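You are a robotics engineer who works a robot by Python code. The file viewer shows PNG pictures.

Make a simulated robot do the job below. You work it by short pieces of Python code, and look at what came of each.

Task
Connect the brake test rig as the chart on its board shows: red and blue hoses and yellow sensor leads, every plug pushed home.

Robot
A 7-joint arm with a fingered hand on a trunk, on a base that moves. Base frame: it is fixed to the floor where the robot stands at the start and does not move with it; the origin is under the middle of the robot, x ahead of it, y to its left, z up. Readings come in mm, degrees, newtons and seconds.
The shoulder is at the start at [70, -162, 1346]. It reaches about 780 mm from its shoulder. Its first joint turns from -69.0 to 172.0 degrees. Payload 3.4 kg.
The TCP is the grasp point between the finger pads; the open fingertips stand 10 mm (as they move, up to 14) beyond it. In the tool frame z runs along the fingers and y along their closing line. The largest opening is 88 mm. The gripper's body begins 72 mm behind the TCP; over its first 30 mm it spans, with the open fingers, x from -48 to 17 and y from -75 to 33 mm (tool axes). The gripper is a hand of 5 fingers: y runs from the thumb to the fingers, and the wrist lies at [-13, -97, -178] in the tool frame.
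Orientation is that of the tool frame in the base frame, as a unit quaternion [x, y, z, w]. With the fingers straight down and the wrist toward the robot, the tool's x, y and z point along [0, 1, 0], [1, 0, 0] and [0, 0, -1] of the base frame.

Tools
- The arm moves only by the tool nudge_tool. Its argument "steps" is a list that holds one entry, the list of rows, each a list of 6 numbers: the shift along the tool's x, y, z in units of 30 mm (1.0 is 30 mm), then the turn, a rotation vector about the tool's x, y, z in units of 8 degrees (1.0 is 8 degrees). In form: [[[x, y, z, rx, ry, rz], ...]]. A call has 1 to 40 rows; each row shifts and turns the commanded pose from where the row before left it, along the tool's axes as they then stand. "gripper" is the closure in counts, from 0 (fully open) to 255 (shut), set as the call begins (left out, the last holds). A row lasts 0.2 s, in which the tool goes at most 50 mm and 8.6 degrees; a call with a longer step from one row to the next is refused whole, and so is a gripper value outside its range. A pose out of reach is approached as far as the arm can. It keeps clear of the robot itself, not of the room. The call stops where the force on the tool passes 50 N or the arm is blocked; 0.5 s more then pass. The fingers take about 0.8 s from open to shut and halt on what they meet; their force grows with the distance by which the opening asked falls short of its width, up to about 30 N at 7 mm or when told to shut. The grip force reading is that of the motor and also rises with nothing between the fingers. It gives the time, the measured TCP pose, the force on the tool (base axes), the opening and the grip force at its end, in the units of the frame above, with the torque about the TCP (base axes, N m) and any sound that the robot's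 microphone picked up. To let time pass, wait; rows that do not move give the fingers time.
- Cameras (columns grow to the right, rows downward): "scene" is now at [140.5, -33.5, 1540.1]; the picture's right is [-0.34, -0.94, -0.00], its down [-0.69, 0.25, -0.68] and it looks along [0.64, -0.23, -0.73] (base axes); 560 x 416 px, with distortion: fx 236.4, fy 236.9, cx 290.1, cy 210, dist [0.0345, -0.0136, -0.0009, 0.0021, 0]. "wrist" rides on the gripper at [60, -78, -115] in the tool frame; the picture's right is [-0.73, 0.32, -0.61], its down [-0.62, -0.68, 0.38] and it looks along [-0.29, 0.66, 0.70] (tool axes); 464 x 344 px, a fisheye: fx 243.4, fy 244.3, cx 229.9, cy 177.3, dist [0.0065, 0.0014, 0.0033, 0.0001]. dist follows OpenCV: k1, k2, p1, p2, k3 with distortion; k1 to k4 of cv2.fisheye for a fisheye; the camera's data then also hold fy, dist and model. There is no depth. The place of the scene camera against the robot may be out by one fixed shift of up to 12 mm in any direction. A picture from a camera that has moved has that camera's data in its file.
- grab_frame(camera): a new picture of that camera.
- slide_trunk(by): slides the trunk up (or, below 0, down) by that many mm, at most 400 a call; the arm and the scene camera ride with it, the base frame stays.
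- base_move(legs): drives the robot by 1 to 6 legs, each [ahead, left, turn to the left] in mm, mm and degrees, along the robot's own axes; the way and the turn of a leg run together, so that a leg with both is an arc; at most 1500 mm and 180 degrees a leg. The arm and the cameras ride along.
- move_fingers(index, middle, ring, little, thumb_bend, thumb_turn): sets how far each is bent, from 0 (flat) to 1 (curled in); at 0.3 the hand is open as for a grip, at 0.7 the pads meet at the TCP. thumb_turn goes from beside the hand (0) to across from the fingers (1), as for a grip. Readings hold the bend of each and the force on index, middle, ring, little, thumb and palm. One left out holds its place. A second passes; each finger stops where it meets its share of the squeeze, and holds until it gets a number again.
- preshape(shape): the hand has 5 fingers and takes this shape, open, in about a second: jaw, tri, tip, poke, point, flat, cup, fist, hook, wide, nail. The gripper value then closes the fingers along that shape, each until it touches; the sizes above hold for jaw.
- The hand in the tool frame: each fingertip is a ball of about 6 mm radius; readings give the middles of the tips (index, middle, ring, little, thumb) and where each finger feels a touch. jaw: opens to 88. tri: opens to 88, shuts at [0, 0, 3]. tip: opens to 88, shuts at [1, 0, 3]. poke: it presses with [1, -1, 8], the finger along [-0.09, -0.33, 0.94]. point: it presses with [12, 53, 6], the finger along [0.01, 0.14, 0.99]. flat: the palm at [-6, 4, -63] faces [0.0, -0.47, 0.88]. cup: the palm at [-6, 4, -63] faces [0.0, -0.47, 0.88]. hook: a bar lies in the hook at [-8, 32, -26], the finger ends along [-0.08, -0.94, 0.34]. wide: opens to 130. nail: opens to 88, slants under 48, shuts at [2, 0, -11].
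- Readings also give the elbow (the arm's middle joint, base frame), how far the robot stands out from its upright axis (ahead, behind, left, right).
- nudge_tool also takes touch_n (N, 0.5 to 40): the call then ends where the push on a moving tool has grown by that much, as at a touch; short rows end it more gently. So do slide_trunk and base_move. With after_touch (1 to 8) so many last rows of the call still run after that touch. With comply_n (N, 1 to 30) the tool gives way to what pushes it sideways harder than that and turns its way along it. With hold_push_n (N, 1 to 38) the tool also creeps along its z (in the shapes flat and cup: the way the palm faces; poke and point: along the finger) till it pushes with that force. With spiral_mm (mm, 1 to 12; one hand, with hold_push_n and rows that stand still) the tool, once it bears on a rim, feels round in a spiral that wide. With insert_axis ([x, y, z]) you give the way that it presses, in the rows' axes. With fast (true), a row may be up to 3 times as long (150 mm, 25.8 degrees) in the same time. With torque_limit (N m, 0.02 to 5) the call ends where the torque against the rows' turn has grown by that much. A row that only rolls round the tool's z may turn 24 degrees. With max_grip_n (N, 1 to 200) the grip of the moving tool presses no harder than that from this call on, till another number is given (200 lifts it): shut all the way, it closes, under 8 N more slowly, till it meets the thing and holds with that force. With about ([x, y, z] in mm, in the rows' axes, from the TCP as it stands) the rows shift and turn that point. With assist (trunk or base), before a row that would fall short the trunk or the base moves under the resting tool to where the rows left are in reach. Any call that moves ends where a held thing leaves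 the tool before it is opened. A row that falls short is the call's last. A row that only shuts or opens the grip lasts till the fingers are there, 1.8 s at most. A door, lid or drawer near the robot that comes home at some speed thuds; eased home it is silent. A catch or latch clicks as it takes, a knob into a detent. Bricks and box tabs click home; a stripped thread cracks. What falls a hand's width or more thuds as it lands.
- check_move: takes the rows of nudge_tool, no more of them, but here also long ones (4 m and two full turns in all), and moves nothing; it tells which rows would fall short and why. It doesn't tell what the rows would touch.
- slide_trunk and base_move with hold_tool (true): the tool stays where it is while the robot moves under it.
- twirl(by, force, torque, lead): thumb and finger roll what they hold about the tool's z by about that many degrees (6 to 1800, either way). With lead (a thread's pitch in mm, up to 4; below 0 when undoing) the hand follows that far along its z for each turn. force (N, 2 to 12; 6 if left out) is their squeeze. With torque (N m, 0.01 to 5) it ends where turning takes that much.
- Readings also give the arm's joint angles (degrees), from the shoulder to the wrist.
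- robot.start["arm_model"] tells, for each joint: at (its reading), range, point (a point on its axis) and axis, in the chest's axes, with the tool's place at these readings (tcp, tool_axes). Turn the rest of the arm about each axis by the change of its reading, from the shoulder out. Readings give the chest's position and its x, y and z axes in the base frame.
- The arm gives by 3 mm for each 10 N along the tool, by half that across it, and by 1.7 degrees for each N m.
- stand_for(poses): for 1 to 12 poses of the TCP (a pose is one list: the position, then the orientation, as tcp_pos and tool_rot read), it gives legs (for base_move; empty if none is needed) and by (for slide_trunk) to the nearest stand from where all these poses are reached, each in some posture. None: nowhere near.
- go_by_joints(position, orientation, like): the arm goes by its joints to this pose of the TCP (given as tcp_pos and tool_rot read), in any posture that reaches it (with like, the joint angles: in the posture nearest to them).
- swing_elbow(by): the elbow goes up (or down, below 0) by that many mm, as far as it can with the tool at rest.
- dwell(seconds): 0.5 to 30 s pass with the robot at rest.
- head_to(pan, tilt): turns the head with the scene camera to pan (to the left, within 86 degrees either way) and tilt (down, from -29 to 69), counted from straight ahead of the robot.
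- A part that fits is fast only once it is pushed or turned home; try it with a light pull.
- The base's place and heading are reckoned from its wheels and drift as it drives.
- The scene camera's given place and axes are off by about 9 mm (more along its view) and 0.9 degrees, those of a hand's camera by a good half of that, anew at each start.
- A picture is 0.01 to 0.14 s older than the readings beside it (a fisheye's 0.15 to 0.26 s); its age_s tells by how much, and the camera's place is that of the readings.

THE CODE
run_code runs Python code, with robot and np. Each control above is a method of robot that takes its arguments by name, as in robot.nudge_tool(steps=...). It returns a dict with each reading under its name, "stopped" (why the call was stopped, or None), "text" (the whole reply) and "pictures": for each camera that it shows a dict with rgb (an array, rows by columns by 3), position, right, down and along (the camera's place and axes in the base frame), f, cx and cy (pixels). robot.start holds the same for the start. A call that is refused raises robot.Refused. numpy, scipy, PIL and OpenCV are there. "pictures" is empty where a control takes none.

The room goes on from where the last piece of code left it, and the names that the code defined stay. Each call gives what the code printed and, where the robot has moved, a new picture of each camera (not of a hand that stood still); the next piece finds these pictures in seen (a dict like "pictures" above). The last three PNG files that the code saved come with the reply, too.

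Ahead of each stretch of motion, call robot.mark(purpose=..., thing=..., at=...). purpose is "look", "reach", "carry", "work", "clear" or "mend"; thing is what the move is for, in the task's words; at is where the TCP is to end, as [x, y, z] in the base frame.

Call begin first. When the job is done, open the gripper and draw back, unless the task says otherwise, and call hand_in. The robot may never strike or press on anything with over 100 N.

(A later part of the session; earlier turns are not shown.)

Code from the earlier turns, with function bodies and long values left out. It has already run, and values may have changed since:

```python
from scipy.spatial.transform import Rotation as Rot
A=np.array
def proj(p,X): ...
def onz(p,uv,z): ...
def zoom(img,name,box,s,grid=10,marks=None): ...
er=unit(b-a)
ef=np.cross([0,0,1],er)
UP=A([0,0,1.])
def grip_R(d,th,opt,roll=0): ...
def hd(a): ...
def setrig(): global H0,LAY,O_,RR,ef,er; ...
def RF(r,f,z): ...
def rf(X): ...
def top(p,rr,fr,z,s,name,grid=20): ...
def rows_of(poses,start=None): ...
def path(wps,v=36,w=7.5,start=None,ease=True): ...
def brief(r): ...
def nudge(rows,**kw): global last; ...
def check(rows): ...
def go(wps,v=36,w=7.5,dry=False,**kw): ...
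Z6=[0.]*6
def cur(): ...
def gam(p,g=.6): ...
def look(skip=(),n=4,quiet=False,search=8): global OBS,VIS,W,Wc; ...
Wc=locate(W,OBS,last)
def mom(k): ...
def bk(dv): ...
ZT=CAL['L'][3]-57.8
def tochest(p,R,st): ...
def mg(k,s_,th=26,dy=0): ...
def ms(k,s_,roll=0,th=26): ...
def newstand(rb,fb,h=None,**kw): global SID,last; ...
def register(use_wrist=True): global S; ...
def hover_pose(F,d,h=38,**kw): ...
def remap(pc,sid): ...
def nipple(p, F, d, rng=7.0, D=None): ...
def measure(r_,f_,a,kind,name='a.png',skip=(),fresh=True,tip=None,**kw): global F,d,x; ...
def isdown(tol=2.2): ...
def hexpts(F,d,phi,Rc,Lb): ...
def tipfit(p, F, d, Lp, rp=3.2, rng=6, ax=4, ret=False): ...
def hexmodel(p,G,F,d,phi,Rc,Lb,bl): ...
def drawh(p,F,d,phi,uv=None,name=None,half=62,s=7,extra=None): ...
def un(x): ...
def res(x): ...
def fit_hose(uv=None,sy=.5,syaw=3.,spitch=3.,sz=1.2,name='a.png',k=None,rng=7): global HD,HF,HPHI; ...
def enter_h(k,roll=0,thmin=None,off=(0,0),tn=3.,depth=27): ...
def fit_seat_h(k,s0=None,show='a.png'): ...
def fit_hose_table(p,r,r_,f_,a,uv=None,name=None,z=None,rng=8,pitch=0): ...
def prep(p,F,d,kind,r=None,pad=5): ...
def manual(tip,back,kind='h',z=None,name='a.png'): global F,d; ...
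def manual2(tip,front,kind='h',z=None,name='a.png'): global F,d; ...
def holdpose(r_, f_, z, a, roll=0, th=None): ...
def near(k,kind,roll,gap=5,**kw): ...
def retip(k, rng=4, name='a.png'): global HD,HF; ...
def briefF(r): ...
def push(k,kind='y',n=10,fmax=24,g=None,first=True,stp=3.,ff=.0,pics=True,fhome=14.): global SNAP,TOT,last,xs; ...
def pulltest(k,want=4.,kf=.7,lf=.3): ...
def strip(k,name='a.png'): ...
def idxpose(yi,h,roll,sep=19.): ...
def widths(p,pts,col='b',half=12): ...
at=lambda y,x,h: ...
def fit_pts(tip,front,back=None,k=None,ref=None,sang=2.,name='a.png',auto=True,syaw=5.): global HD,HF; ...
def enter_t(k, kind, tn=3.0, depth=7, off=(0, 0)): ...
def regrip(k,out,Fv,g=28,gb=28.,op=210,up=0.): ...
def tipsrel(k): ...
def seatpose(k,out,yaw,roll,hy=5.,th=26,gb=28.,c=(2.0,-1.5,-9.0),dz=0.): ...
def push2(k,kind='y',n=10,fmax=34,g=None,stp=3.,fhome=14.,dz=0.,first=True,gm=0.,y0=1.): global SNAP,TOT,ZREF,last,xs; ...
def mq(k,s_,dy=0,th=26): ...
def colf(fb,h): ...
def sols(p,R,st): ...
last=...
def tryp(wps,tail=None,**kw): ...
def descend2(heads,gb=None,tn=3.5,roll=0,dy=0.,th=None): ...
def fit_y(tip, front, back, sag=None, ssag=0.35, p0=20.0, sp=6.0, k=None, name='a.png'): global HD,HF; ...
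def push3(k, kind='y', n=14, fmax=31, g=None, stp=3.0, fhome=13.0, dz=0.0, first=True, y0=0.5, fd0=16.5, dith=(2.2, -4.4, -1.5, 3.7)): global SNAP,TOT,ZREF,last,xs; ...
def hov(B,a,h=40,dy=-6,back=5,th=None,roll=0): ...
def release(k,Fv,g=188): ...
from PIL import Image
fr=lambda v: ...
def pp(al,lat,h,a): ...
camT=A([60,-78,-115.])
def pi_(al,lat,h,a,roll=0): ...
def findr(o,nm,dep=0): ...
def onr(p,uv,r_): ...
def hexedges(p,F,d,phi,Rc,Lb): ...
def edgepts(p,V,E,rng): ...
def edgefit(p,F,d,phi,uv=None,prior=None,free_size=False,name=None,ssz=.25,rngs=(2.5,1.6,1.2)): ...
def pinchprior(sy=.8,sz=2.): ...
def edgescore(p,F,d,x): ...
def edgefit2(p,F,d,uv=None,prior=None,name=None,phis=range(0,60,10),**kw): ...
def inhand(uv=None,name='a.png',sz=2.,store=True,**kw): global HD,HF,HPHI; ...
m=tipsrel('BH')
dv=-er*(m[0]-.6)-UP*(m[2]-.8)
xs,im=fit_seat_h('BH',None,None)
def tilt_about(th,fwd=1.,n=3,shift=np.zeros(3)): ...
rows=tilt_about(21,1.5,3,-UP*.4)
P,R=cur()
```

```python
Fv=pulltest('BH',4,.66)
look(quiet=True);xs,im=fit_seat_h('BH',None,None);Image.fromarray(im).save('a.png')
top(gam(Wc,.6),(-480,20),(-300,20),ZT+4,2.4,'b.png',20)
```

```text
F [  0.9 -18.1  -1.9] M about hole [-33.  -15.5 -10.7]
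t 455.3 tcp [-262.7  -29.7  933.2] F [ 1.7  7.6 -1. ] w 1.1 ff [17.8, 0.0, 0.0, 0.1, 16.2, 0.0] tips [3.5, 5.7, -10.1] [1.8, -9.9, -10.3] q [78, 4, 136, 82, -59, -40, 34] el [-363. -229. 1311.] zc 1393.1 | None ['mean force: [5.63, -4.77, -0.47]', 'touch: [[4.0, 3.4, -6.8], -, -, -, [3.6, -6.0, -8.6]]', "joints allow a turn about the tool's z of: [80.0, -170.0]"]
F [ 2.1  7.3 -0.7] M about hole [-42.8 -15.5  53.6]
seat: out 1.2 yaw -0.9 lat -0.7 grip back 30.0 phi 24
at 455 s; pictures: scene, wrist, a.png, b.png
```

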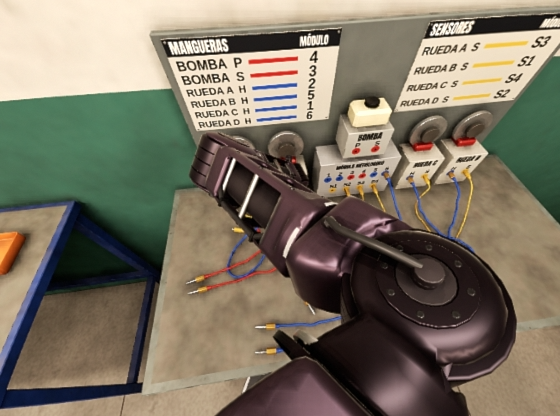

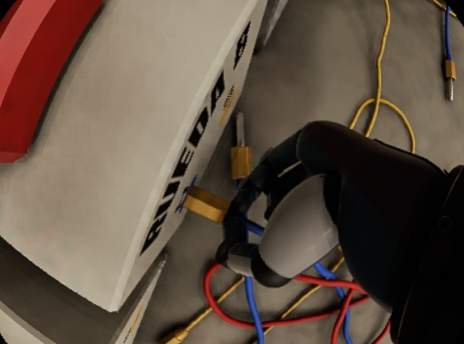

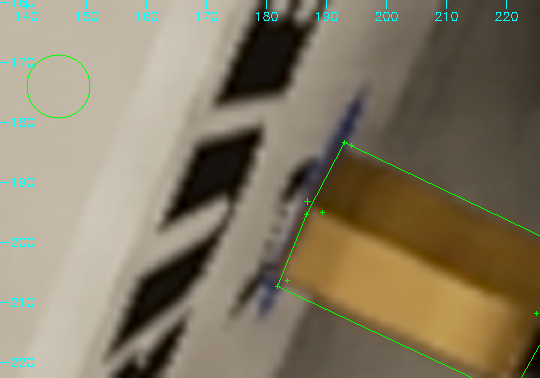

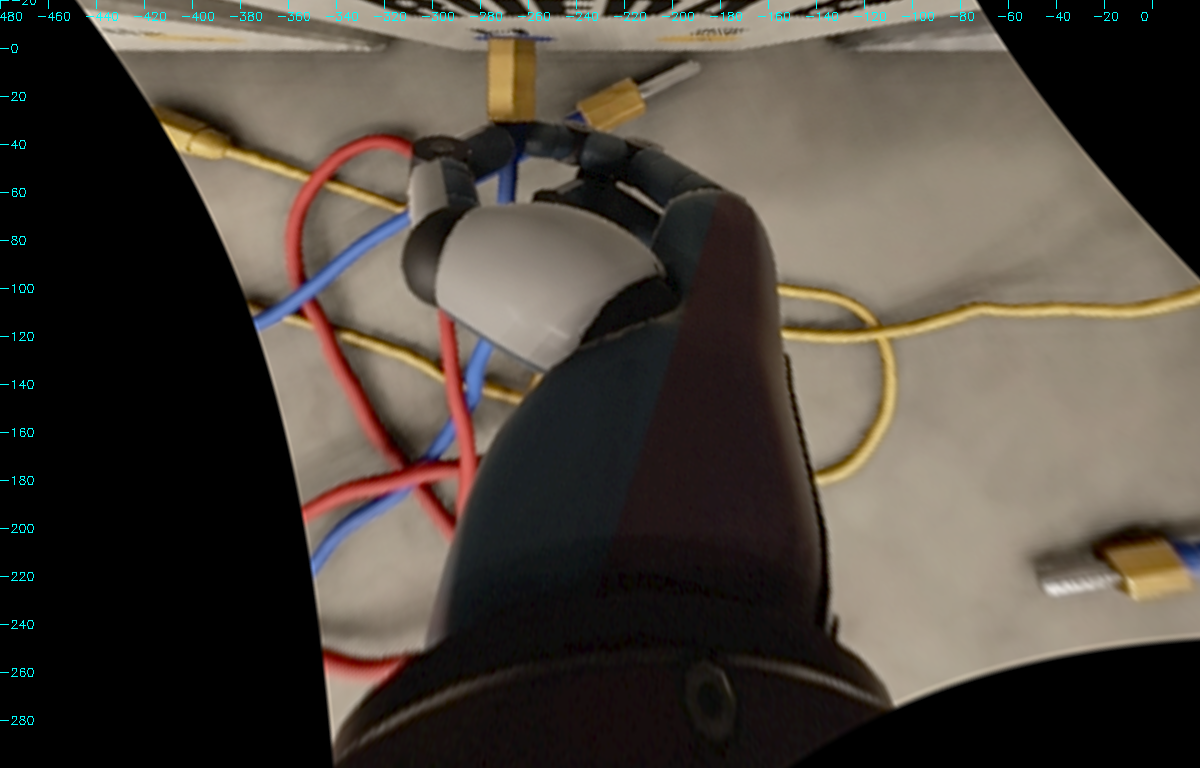

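```python
release('BH',Fv,190)
P,R=cur();TP=A([12.,52,0])
def ppose(r_,f_,h,a,th=22,roll=0):
    Rg=grip_R(hd(a),th,'A',roll);return RF(r_,f_,ZT+h)-Rg@TP,Rg
w1=(P-R[:,2]*22-ef*6,R);w2=holdpose(-225,-85,975,12,28)
for a in(45,55,65,75):
    for roll in(0,8):
        print(a,roll,end=' ');tryp([w1,w2,ppose(-215,-45,70,a,22,roll),ppose(-236,-17,35,a,22,roll),ppose(-236,-17,9,a,22,roll),ppose(-175,-60,9,a,22,roll)])
```

```text
t 456.4 tcp [-263.3  -28.   932.5] F [-0.8  0.7  0.2] w 23.0 ff [0.0, 0.0, 0.0, 0.0, 0.0, 0.1] tips [2.1, 17.3, -10.0] [2.8, -18.5, -11.3] q [78, 5, 136, 81, -60, -40, 35] el [-363. -230. 1308.] zc 1393.8 | None ["joints allow a turn about the tool's z of: [70.0, -170.0]"]
45 0 15 every row is in reach
45 8 14 every row is in reach
55 0 16 every row is in reach
55 8 15 every row is in reach
65 0 17 every row is in reach
65 8 17 every row is in reach
75 0 18 every row is in reach
75 8 18 every row is in reach
at 456 s; pictures: scene, wrist
```

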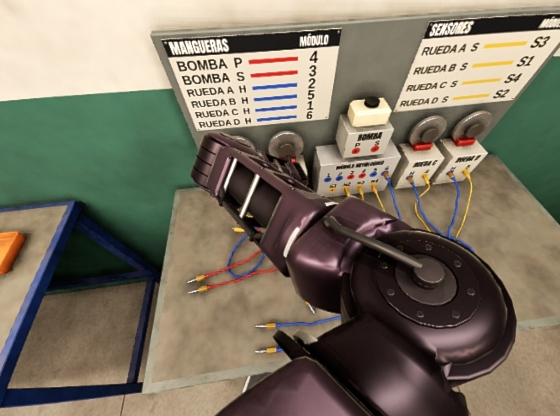

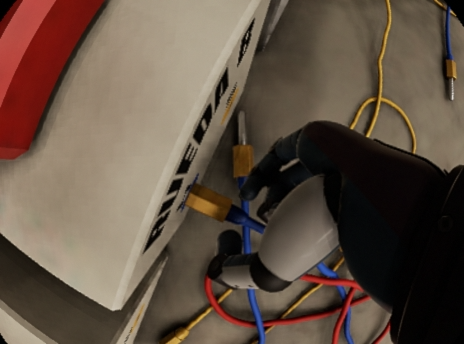

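```python
w3=ppose(-200,-55,72,52,22,0)
robot.mark(purpose='reach',thing='loose blue hose plug at box B, to draw it off the wall',at=w3[0].tolist())
go([w1,w2,w3],v=28,w=7)
last=robot.preshape(shape='point');brief(last);print(last['fingertips'])
look();top(gam(Wc,.6),(-420,-20),(-240,20),ZT+6,2.8,'a.png',20)
```

```text
t 459.9 tcp [-222.8 -102.9  949.6] F [0.3 0.2 0.3] w 23.0 ff [0.1, 0.0, 0.0, 0.0, 0.0, 0.0] tips [2.1, 17.3, -10.0] [2.8, -18.5, -11.3] q [68, -13, 130, 108, 3, -50, -61] el [-421. -306. 1262.] zc 1393.8 | None ["joints allow a turn about the tool's z of: [40.0, -270.0]"]
t 461.5 tcp [-222.7 -103.1  949.6] F [-0.6 -0.4  0.5] w 0.0 ff [0.0, 0.1, 0.1, 0.0, 0.0, 0.0] tips [12.7, 56.5, -2.3] [16.5, 26.9, -23.3] q [68, -13, 130, 108, 3, -50, -61] el [-421. -306. 1262.] zc 1393.8 | None []
[[12.7, 56.5, -2.3], [-7.8, -6.6, -45.9], [-19.5, -8.9, -47.4], [-31.5, -9.7, -51.9], [16.5, 26.9, -23.3]]
vis [-224.2 -102.8  948.1] cam [-281.5 -158.  1073.1] {'AS': [-0.1, -0.1], 'BS': [0.1, 0.1], '1': [0.0, -0.0], '2': [0.1, -0.1], '3': [0.0, -0.0], '4': [0.0, -0.0], '5': [0.0, 0.1], 'P': [-0.1, 0.0], 'S': [-0.1, 0.0]} []
at 462 s; pictures: scene, wrist, a.png
```

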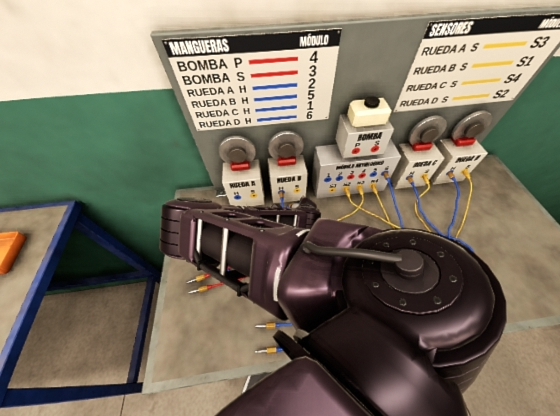

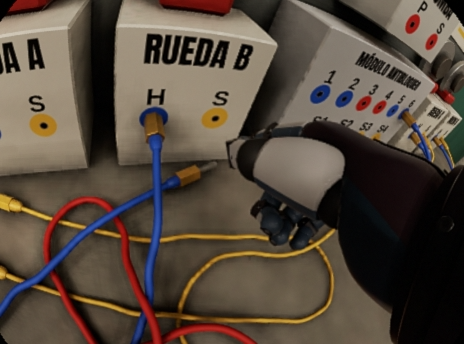

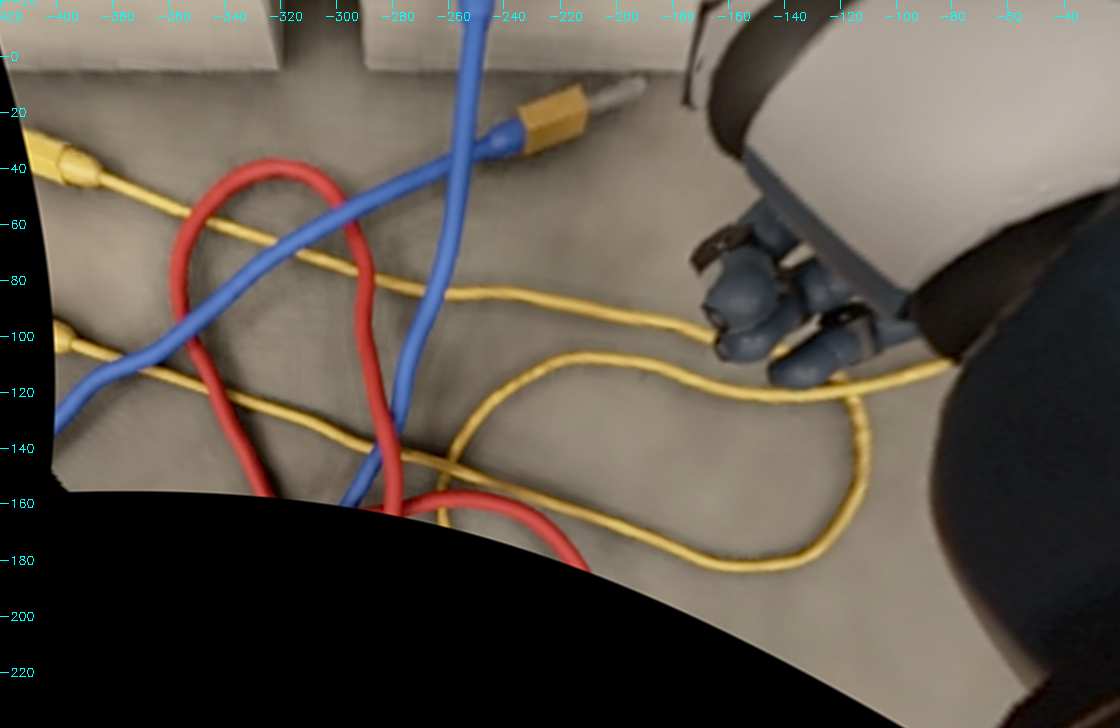

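```python
zoom(gam(Wc,.6)['rgb'],'b.png',(140,145,240,205),10)
TP=A(last['fingertips'][0])
for uv in[(212,165.5),(198,172),(179,179),(174,181),(166,185)]: print(uv,rf(onz(Wc,A(uv,float),ZT+7.3)))
for a in(75,85): tryp([ppose(-222,-22,52,a-8,22,-2),ppose(-234,-16,28,a,22,-3),ppose(-236,-15,10,a,22,-3),ppose(-190,-38,10,a-5,22,-3),ppose(-178,-62,10,a-10,22,-3)])
```

```text
(212, 165.5) [-196.1  -14.3  888.1]
(198, 172) [-212.7  -21.2  888.1]
(179, 179) [-233.2  -27.7  888.1]
(174, 181) [-238.3  -29.5  888.1]
(166, 185) [-246.6  -33.2  888.1]
7 every row is in reach
8 every row is in reach
at 462 s; pictures: scene, wrist, b.png
```

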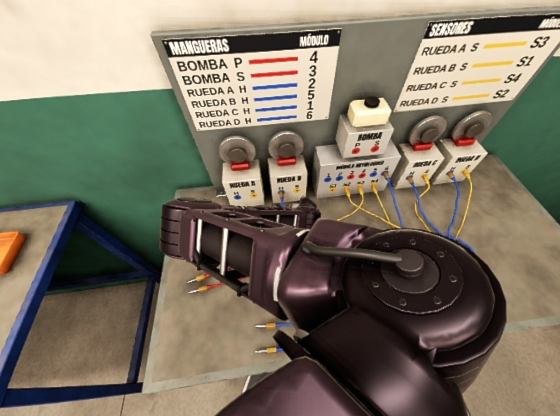

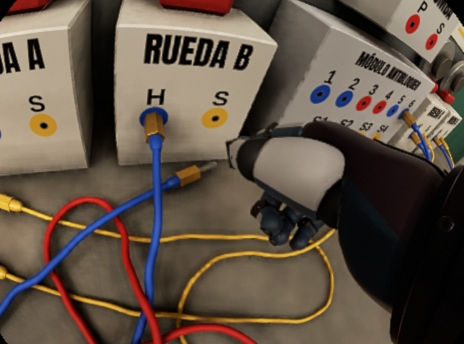

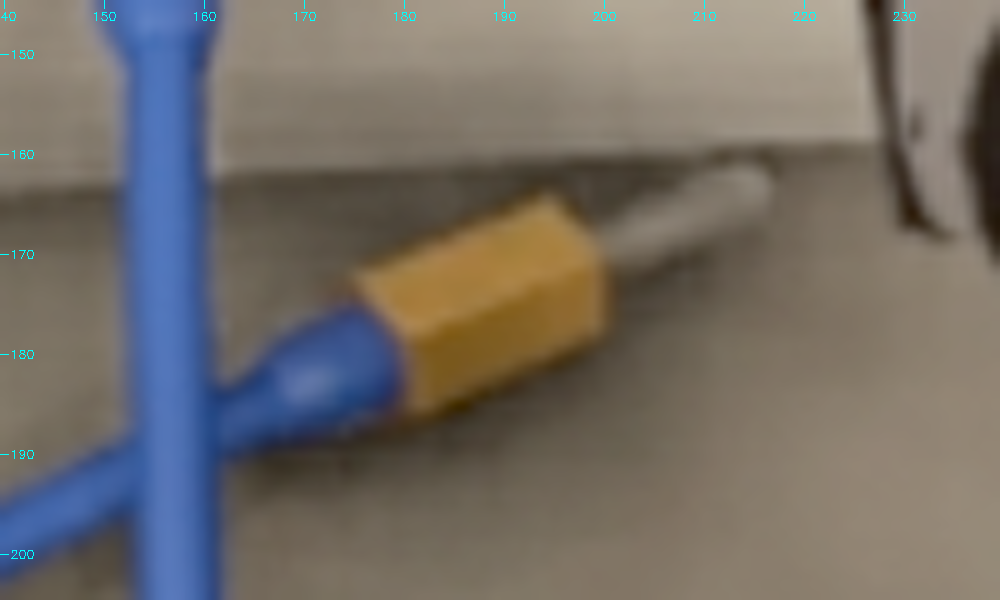

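```python
wps=[ppose(-218,-24,55,76,23,-2),ppose(-234,-18,33,85,23,-3)]
robot.mark(purpose='reach',thing='loose blue hose plug at box B, to draw it off the wall',at=ppose(-244,-17,10,85,23,-3)[0].tolist())
go(wps,v=20,w=7)
look();P,R=cur();print(rf(P+R@A(last['fingertips'][0])))
ps=path([ppose(-240,-17.5,20,85,23,-3),ppose(-244,-17,10,85,23,-3)],v=5,w=3)
nudge(rows_of(ps),touch_n=4)
look();P,R=cur();print(rf(P+R@A(last['fingertips'][0])))
zoom(gam(Wc,.6)['rgb'],'b.png',(150,90,330,230),5,marks=[proj(Wc,P+R@A(last['fingertips'][0]))])
```

```text
t 463.2 tcp [-225.5  -77.   903.2] F [ 0.2 -0.  -0.2] w 0.0 ff [0.0, 0.0, 0.1, 0.1, 0.0, 0.0] tips [11.5, 52.7, -0.2] [14.7, 26.1, -22.4] q [57, 0, 128, 88, -3, -70, -83] el [-347. -279. 1211.] zc 1394.0 | None ["joints allow a turn about the tool's z of: [60.0, -10.0]"]
vis [-226.1  -75.8  903.9] cam [-243.1 -159.7 1024.9] {'AH': [-0.1, 0.0], 'AS': [0.1, 0.0]} []
[-232.3  -22.7  911.3]
t 465.2 tcp [-238.9  -74.   879.9] F [-0.1  0.2 -0.2] w 0.0 ff [0.1, 0.1, 0.0, 0.0, 0.0, 0.0] tips [12.0, 53.9, -0.1] [14.7, 26.1, -22.4] q [55, 0, 128, 82, 0, -65, -83] el [-347. -281. 1203.] zc 1394.0 | None ["joints allow a turn about the tool's z of: [50.0, -30.0]"]
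vis [-239.1  -74.1  880.8] cam [-255.3 -157.8 1002. ] {'AH': [0.0, -0.1], 'AS': [-0.0, 0.1], '1': [-0.0, -0.0]} []
[-245.6  -19.8  888.3]
at 465 s; pictures: scene, wrist, b.png
```

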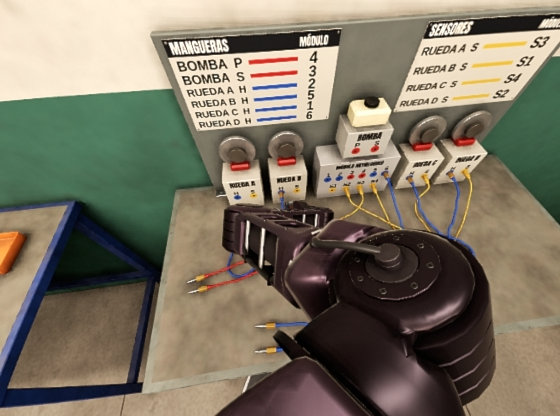

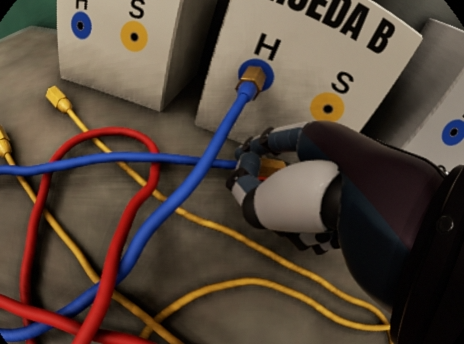

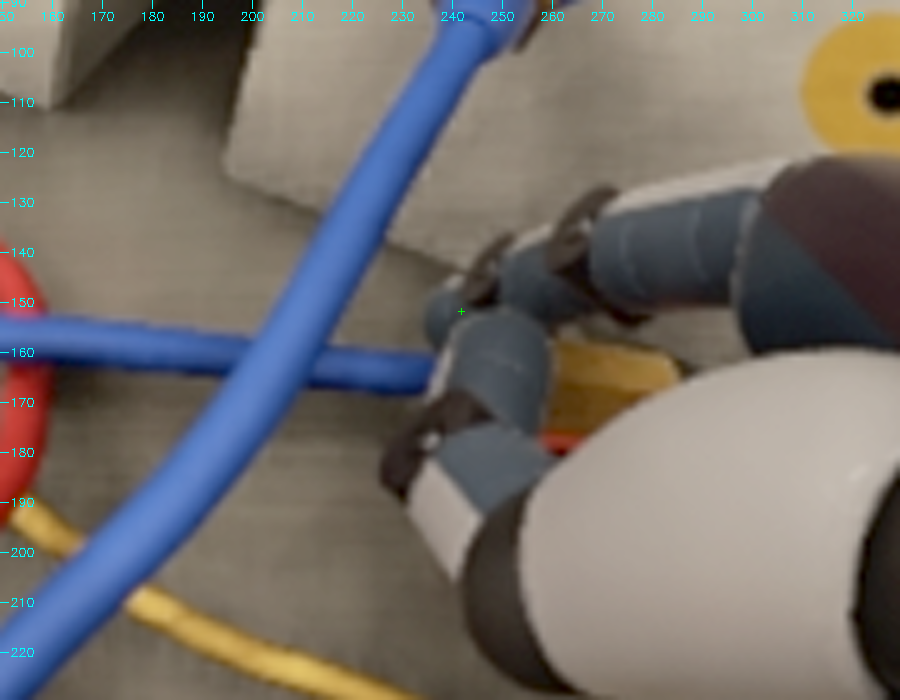

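```python
TP=A(last['fingertips'][0])
wps=[ppose(-232,-28,8.8,85,23,-3),ppose(-196,-44,9,80,23,-3),ppose(-182,-64,9,72,23,-3)]
robot.mark(purpose='work',thing='draw the loose blue hose plug off the wall',at=wps[-1][0].tolist())
go(wps,v=9,w=4)
look();P,R=cur();print(rf(P+R@A(last['fingertips'][0])))
top(gam(Wc,.6),(-420,-20),(-240,20),ZT+6,2.8,'a.png',20)
```

```text
t 467.5 tcp [-186.7 -117.5  881.1] F [-0.1  0.5  0.1] w 0.0 ff [0.0, 0.0, 0.1, 0.0, 0.1, 0.0] tips [11.3, 53.1, 0.3] [14.7, 26.1, -22.4] q [54, 0, 136, 92, 7, -68, -82] el [-346. -288. 1196.] zc 1394.2 | None ["joints allow a turn about the tool's z of: [60.0, -180.0]"]
vis [-188.6 -117.7  880.9] cam [-223.6 -195.8 1001.9] {'AH': [-0.0, -0.1], 'AS': [-0.1, 0.1], 'BS': [0.2, 0.2], '1': [0.1, -0.1], '2': [0.0, -0.0], '3': [0.0, -0.0], '4': [-0.0, -0.0], '5': [-0.0, 0.0], 'S1': [-0.1, -0.0]} []
[-182.   -64.3  887.9]
at 468 s; pictures: scene, wrist, a.png
```

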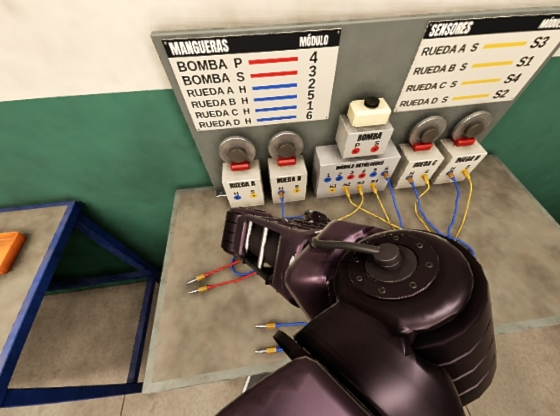

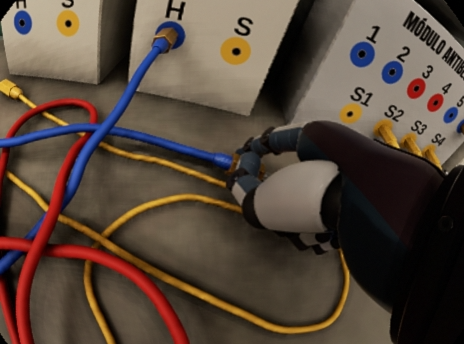

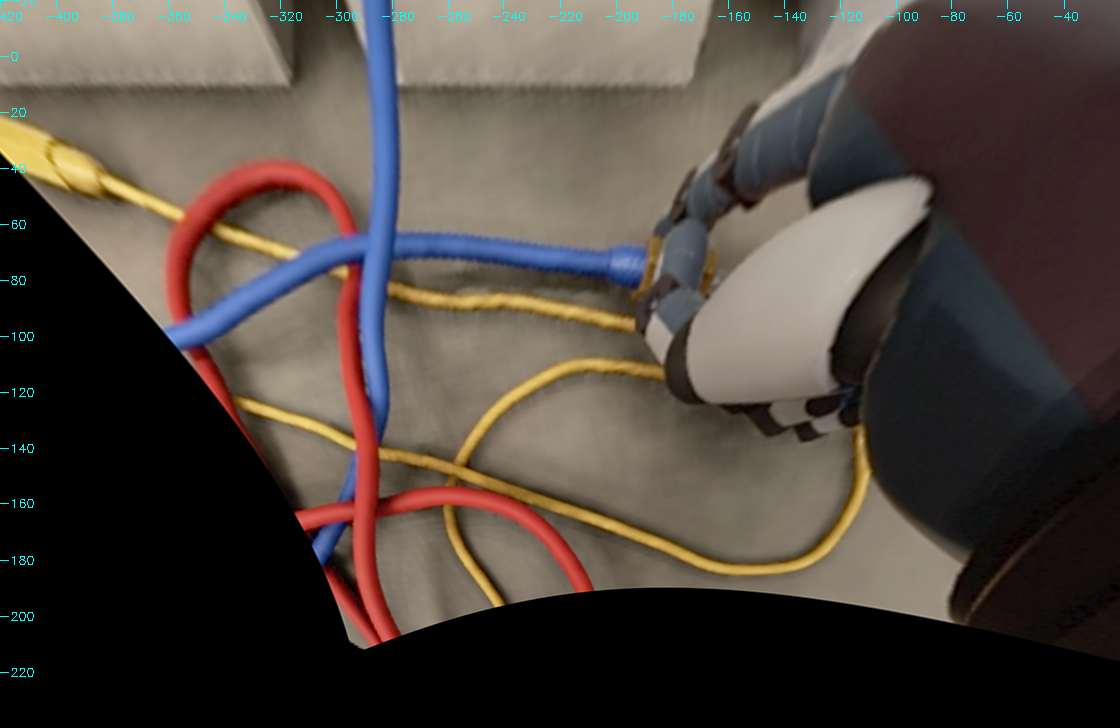

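```python
P,R=cur()
w1=ppose(-180,-60,32,70,23,-2);w2=holdpose(-170,-112,ZT+66,45,0,25)
robot.mark(purpose='clear',thing='loose blue hose plug',at=w2[0].tolist())
hv=holdpose(-194,-80,ZT+42,-44,5,29)
print(rf(hv[0]+hv[1]@camT))
tryp([w1,w2,holdpose(-180,-100,ZT+62,0,8,27),hv],[holdpose(-195,-75,ZT+8,-46,5,29)])
go([w1,w2],v=22,w=7)
last=robot.preshape(shape='nail');brief(last)
look();top(gam(Wc,.6),(-420,-20),(-240,20),ZT+6,2.8,'a.png',20)
```

```text
[-241.7  -33.  1048.4]
18 every row is in reach
t 469.1 tcp [-171.  -110.1  936.6] F [0.2 0.2 0.2] w 0.0 ff [0.1, 0.1, 0.0, 0.0, 0.0, 0.0] tips [11.3, 53.1, 0.3] [14.7, 26.1, -22.4] q [70, -1, 141, 107, 8, -55, -71] el [-379. -259. 1263.] zc 1392.9 | None ["joints allow a turn about the tool's z of: [40.0, -360.0]"]
t 470.0 tcp [-171.4 -110.1  936.5] F [ 0.  -0.6 -0.4] w 83.8 ff [0.1, 0.1, 0.0, 0.0, 0.0, 0.1] tips [-0.3, 48.6, 2.5] [0.7, -46.9, 2.3] q [70, -1, 141, 107, 8, -55, -71] el [-379. -259. 1263.] zc 1392.9 | None []
vis [-173.1 -110.   937.2] cam [-232.2 -162.6 1062.6] {'BS': [0.2, 0.1], '1': [0.0, -0.1], '2': [0.0, -0.1], '3': [-0.0, -0.0], '4': [-0.0, -0.0], '5': [-0.1, 0.0], 'S1': [-0.1, 0.1]} []
at 470 s; pictures: scene, wrist, a.png
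```

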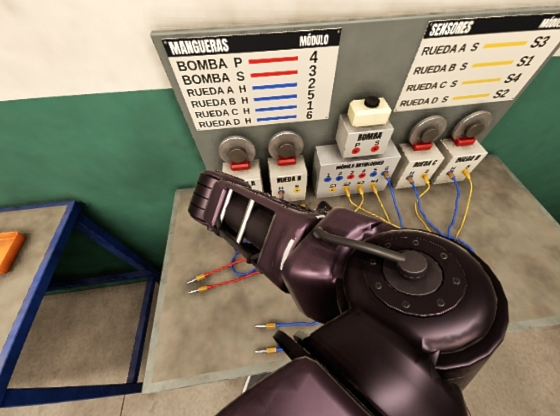

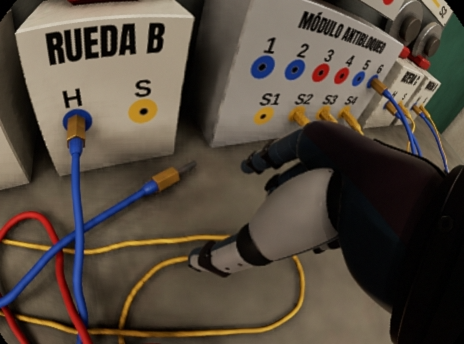

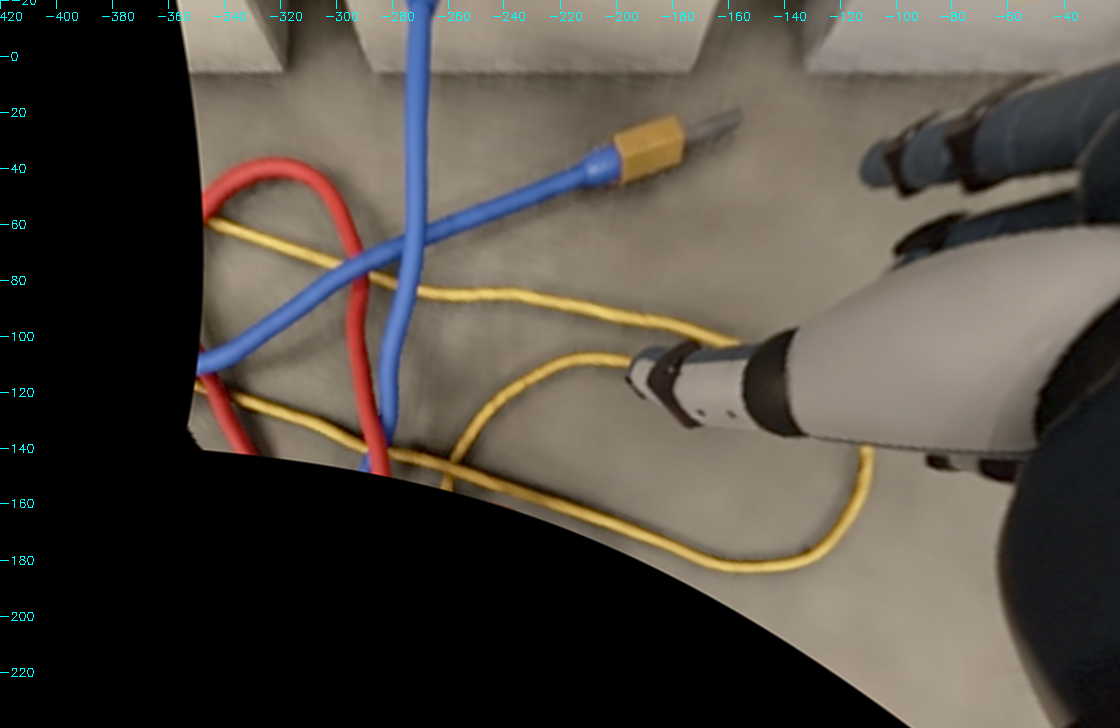

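```python
for uv in[(191,164.5),(177,174),(156,184),(150,187)]: print(uv,rf(onz(Wc,A(uv,float),ZT+7.3)))
hv=holdpose(-180,-40,ZT+36,-10,1,29);print(rf(hv[0]+hv[1]@camT))
w1=holdpose(-172,-85,ZT+58,18,3,27)
robot.mark(purpose='reach',thing='blue hose plug (for port 5)',at=holdpose(-182,-32,ZT+9,-10,1,29)[0].tolist())
if tryp([w1,hv],[holdpose(-182,-32,ZT+9,-10,1,29),holdpose(-190,-55,ZT+9,-26,1,29),holdpose(-188,-72,ZT+9,-42,2,29)]):
    go([w1,hv],v=24,w=7,gripper=142)
    look();top(gam(Wc,.6),(-320,-80),(-160,20),ZT+7.3,4.5,'a.png',20)
    P,R=cur();print([rf(P+R@A(last['fingertips'][i])) for i in(0,4)])
```

```text
(191, 164.5) [-161.1  -24.3  888.1]
(177, 174) [-177.7  -32.1  888.1]
(156, 184) [-199.2  -38.2  888.1]
(150, 187) [-205.2  -40.   888.1]
[-254.3  -26.2 1037.4]
9 every row is in reach
t 472.4 tcp [-176.1  -34.5  905.1] F [-0.1 -0.2 -0.3] w 39.7 ff [0.0, 0.1, 0.0, 0.1, 0.0, 0.0] tips [1.3, 24.6, -10.3] [0.1, -25.9, -12.0] q [62, -6, 122, 68, 40, 22, -48] el [-384. -284. 1235.] zc 1393.3 | None ["joints allow a turn about the tool's z of: [200.0, -60.0]"]
vis [-176.5  -34.5  905.4] cam [-252.7  -23.7 1032.1] {'BS': [0.1, 0.0], '1': [-0.0, -0.0], '2': [-0.1, -0.0]} []
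[array([-152.9,  -42.7,  914.7]), array([-202.9,  -35.4,  916.3])]
at 472 s; pictures: scene, wrist, a.png
```

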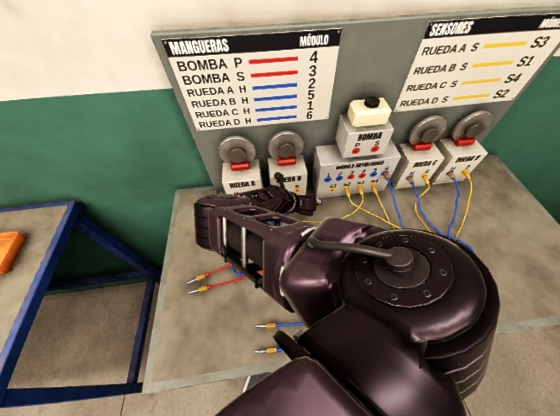

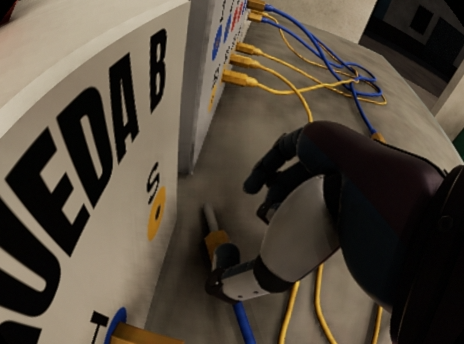

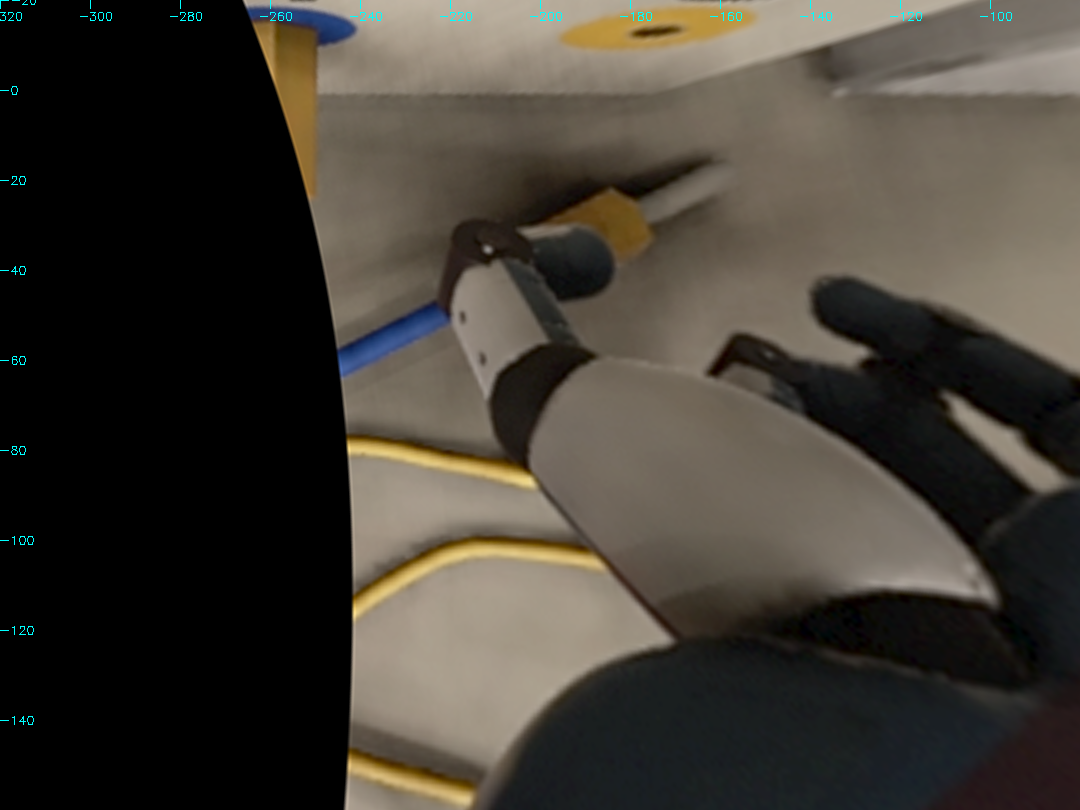

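```python
def tpose(r_,f_,h,a,roll=1,th=29,tt=None):   # pose from the thumb tip
    Rg=grip_R(hd(a),th,'A',roll);return RF(r_,f_,ZT+h)-Rg@(A(last['fingertips'][4]) if tt is None else A(tt)),Rg
wps=[tpose(-208,-31,26,-3),tpose(-209,-30,10,-3)];print(rf(wps[1][0]+wps[1][1]@camT))
ps=path(wps,v=5,w=3);rows=rows_of(ps);print(check(rows)[:40])
nudge(rows,touch_n=4.5)
look();P,R=cur();print([rf(P+R@A(last['fingertips'][i])) for i in(0,4)])
zoom(gam(Wc,.6)['rgb'],'b.png',(150,150,330,330),4)
```

```text
[-258.8  -24.9 1010.8]
every row is in reach
fingertips at the 
t 474.2 tcp [-185.   -27.1  880.9] F [ 0.   0.4 -0.7] w 39.7 ff [0.1, 0.0, 0.1, 0.0, 0.1, 0.0] tips [1.3, 24.6, -10.3] [0.1, -25.9, -12.0] q [60, -3, 126, 63, 26, 16, -39] el [-367. -285. 1221.] zc 1392.7 | None ["joints allow a turn about the tool's z of: [210.0, -360.0]"]
vis [-184.5  -26.9  881.8] cam [-261.3  -27.3 1008.6] {'BS': [0.1, 0.0], '1': [-0.1, -0.0]} []
[array([-160. ,  -32.1,  891. ]), array([-210.5,  -31.3,  892.7])]
at 474 s; pictures: scene, wrist, b.png
```

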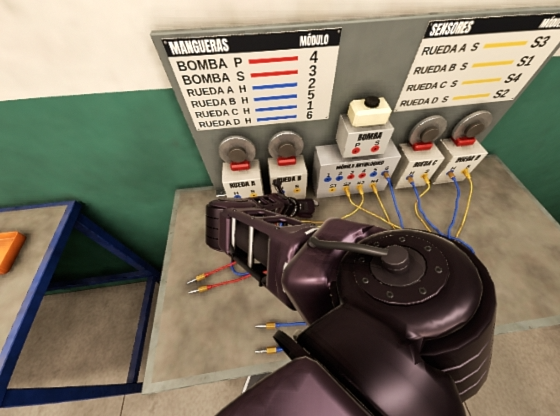

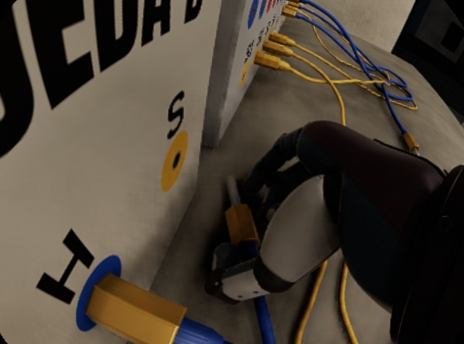

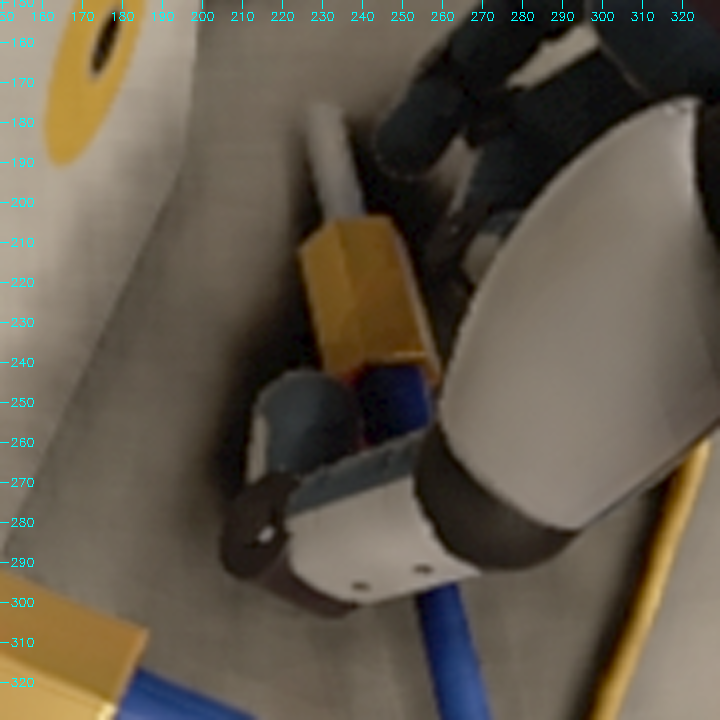

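```python
robot.mark(purpose='work',thing='draw the blue hose plug off the wall and line it up',at=holdpose(-184,-73,ZT+9,-40,2,29)[0].tolist())
wps=[tpose(-207,-42,10,-10),tpose(-200,-60,10,-28)];print([rf(w[0]+w[1]@camT)[1] for w in wps])
go(wps,v=8,w=5)
w=holdpose(-183,-73,ZT+9.5,-39,2,29);print(rf(w[0]+w[1]@camT))
ps=path([w],v=3,w=3.5);nudge(rows_of(ps)+[Z6],gripper=208)
look();P,R=cur();print([rf(P+R@A(last['fingertips'][i])) for i in(0,4)])
zoom(gam(Wc,.5)['rgb'],'b.png',(140,130,300,270),6)
```

```text
[np.float64(-30.898285544096648), np.float64(-34.35325986474094)]
t 476.0 tcp [-174.   -67.7  878.6] F [0.  0.5 0.7] w 39.7 ff [0.0, 0.0, 0.1, 0.0, 0.0, 0.1] tips [1.3, 24.6, -10.3] [0.1, -25.9, -12.0] q [62, -1, 133, 57, 20, 36, -20] el [-365. -272. 1232.] zc 1392.6 | None ["joints allow a turn about the tool's z of: [180.0, -60.0]"]
[-239.7  -26.2 1012.2]
t 477.6 tcp [-178.5  -68.4  880.5] F [ 0.2 -0.   0.6] w 8.3 ff [0.0, 0.7, 0.0, 0.1, 0.9, 0.0] tips [3.1, 7.1, -10.7] [1.4, -14.4, -11.9] q [62, 3, 133, 48, 23, 48, -14] el [-350. -256. 1225.] zc 1392.6 | None ['touch: [-, [-5.8, -6.1, -28.0], -, -, [1.4, -10.6, -16.5]]', "joints allow a turn about the tool's z of: [170.0, -70.0]"]
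vis [-179.9  -68.7  880.2] cam [-239.9  -24.7 1008.4] {'BS': [0.0, -0.0], '1': [-0.1, 0.0]} []
[array([-175.7,  -75.3,  890.8]), array([-193.7,  -63.4,  891.8])]
at 478 s; pictures: scene, wrist, b.png
```

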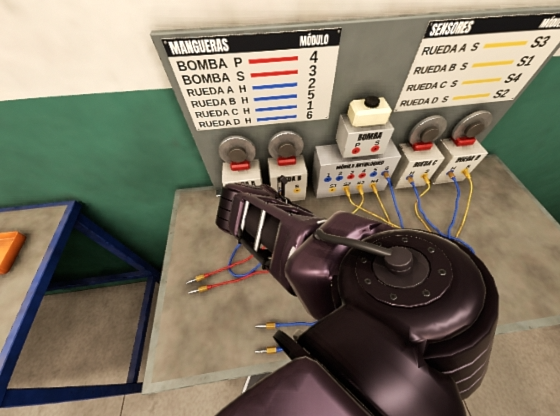

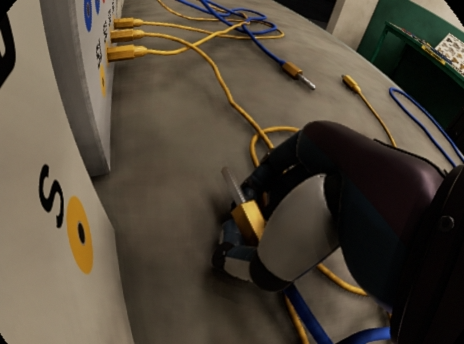

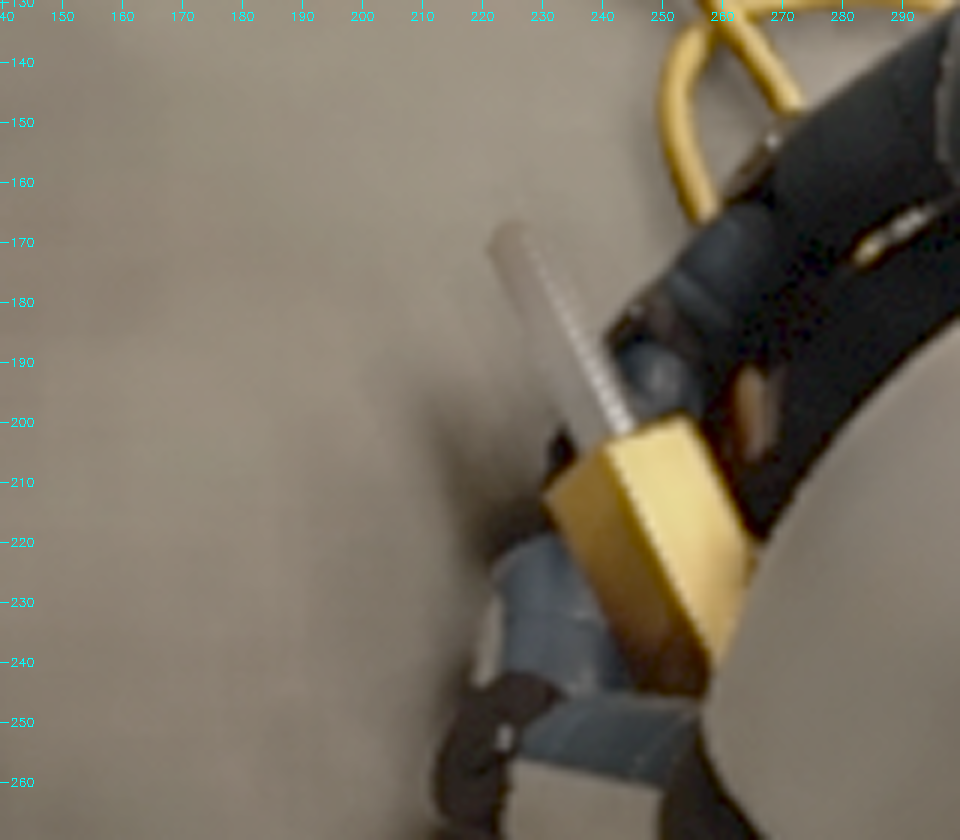

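```python
robot.mark(purpose='mend',thing='blue hose plug (for port 5)',at=cur()[0].tolist())
nudge([Z6,Z6,Z6],gripper=172)
look();P,R=cur();print([rf(P+R@A(last['fingertips'][i])) for i in(0,4)])
zoom(gam(Wc,.5)['rgb'],'b.png',(140,130,300,290),6)
top(gam(Wc,.6),(-280,-80),(-160,20),ZT+7.3,4.5,'a.png',20)
```

```text
t 479.0 tcp [-178.5  -68.4  880.6] F [-0.4  0.7 -0.7] w 28.5 ff [0.1, 0.0, 0.0, 0.0, 0.0, 0.0] tips [1.6, 19.7, -10.2] [1.2, -20.8, -11.4] q [62, 3, 133, 48, 23, 48, -14] el [-350. -256. 1225.] zc 1392.6 | None ['mean force: [0.12, 0.03, -0.03]', "joints allow a turn about the tool's z of: [170.0, -70.0]"]
vis [-180.   -68.7  880.2] cam [-240.1  -24.6 1008.4] {'BS': [0.0, -0.0], '1': [-0.0, 0.0]} []
[array([-166.6,  -84. ,  889.3]), array([-198.7,  -59.3,  891.5])]
at 479 s; pictures: scene, wrist, b.png, a.png
```

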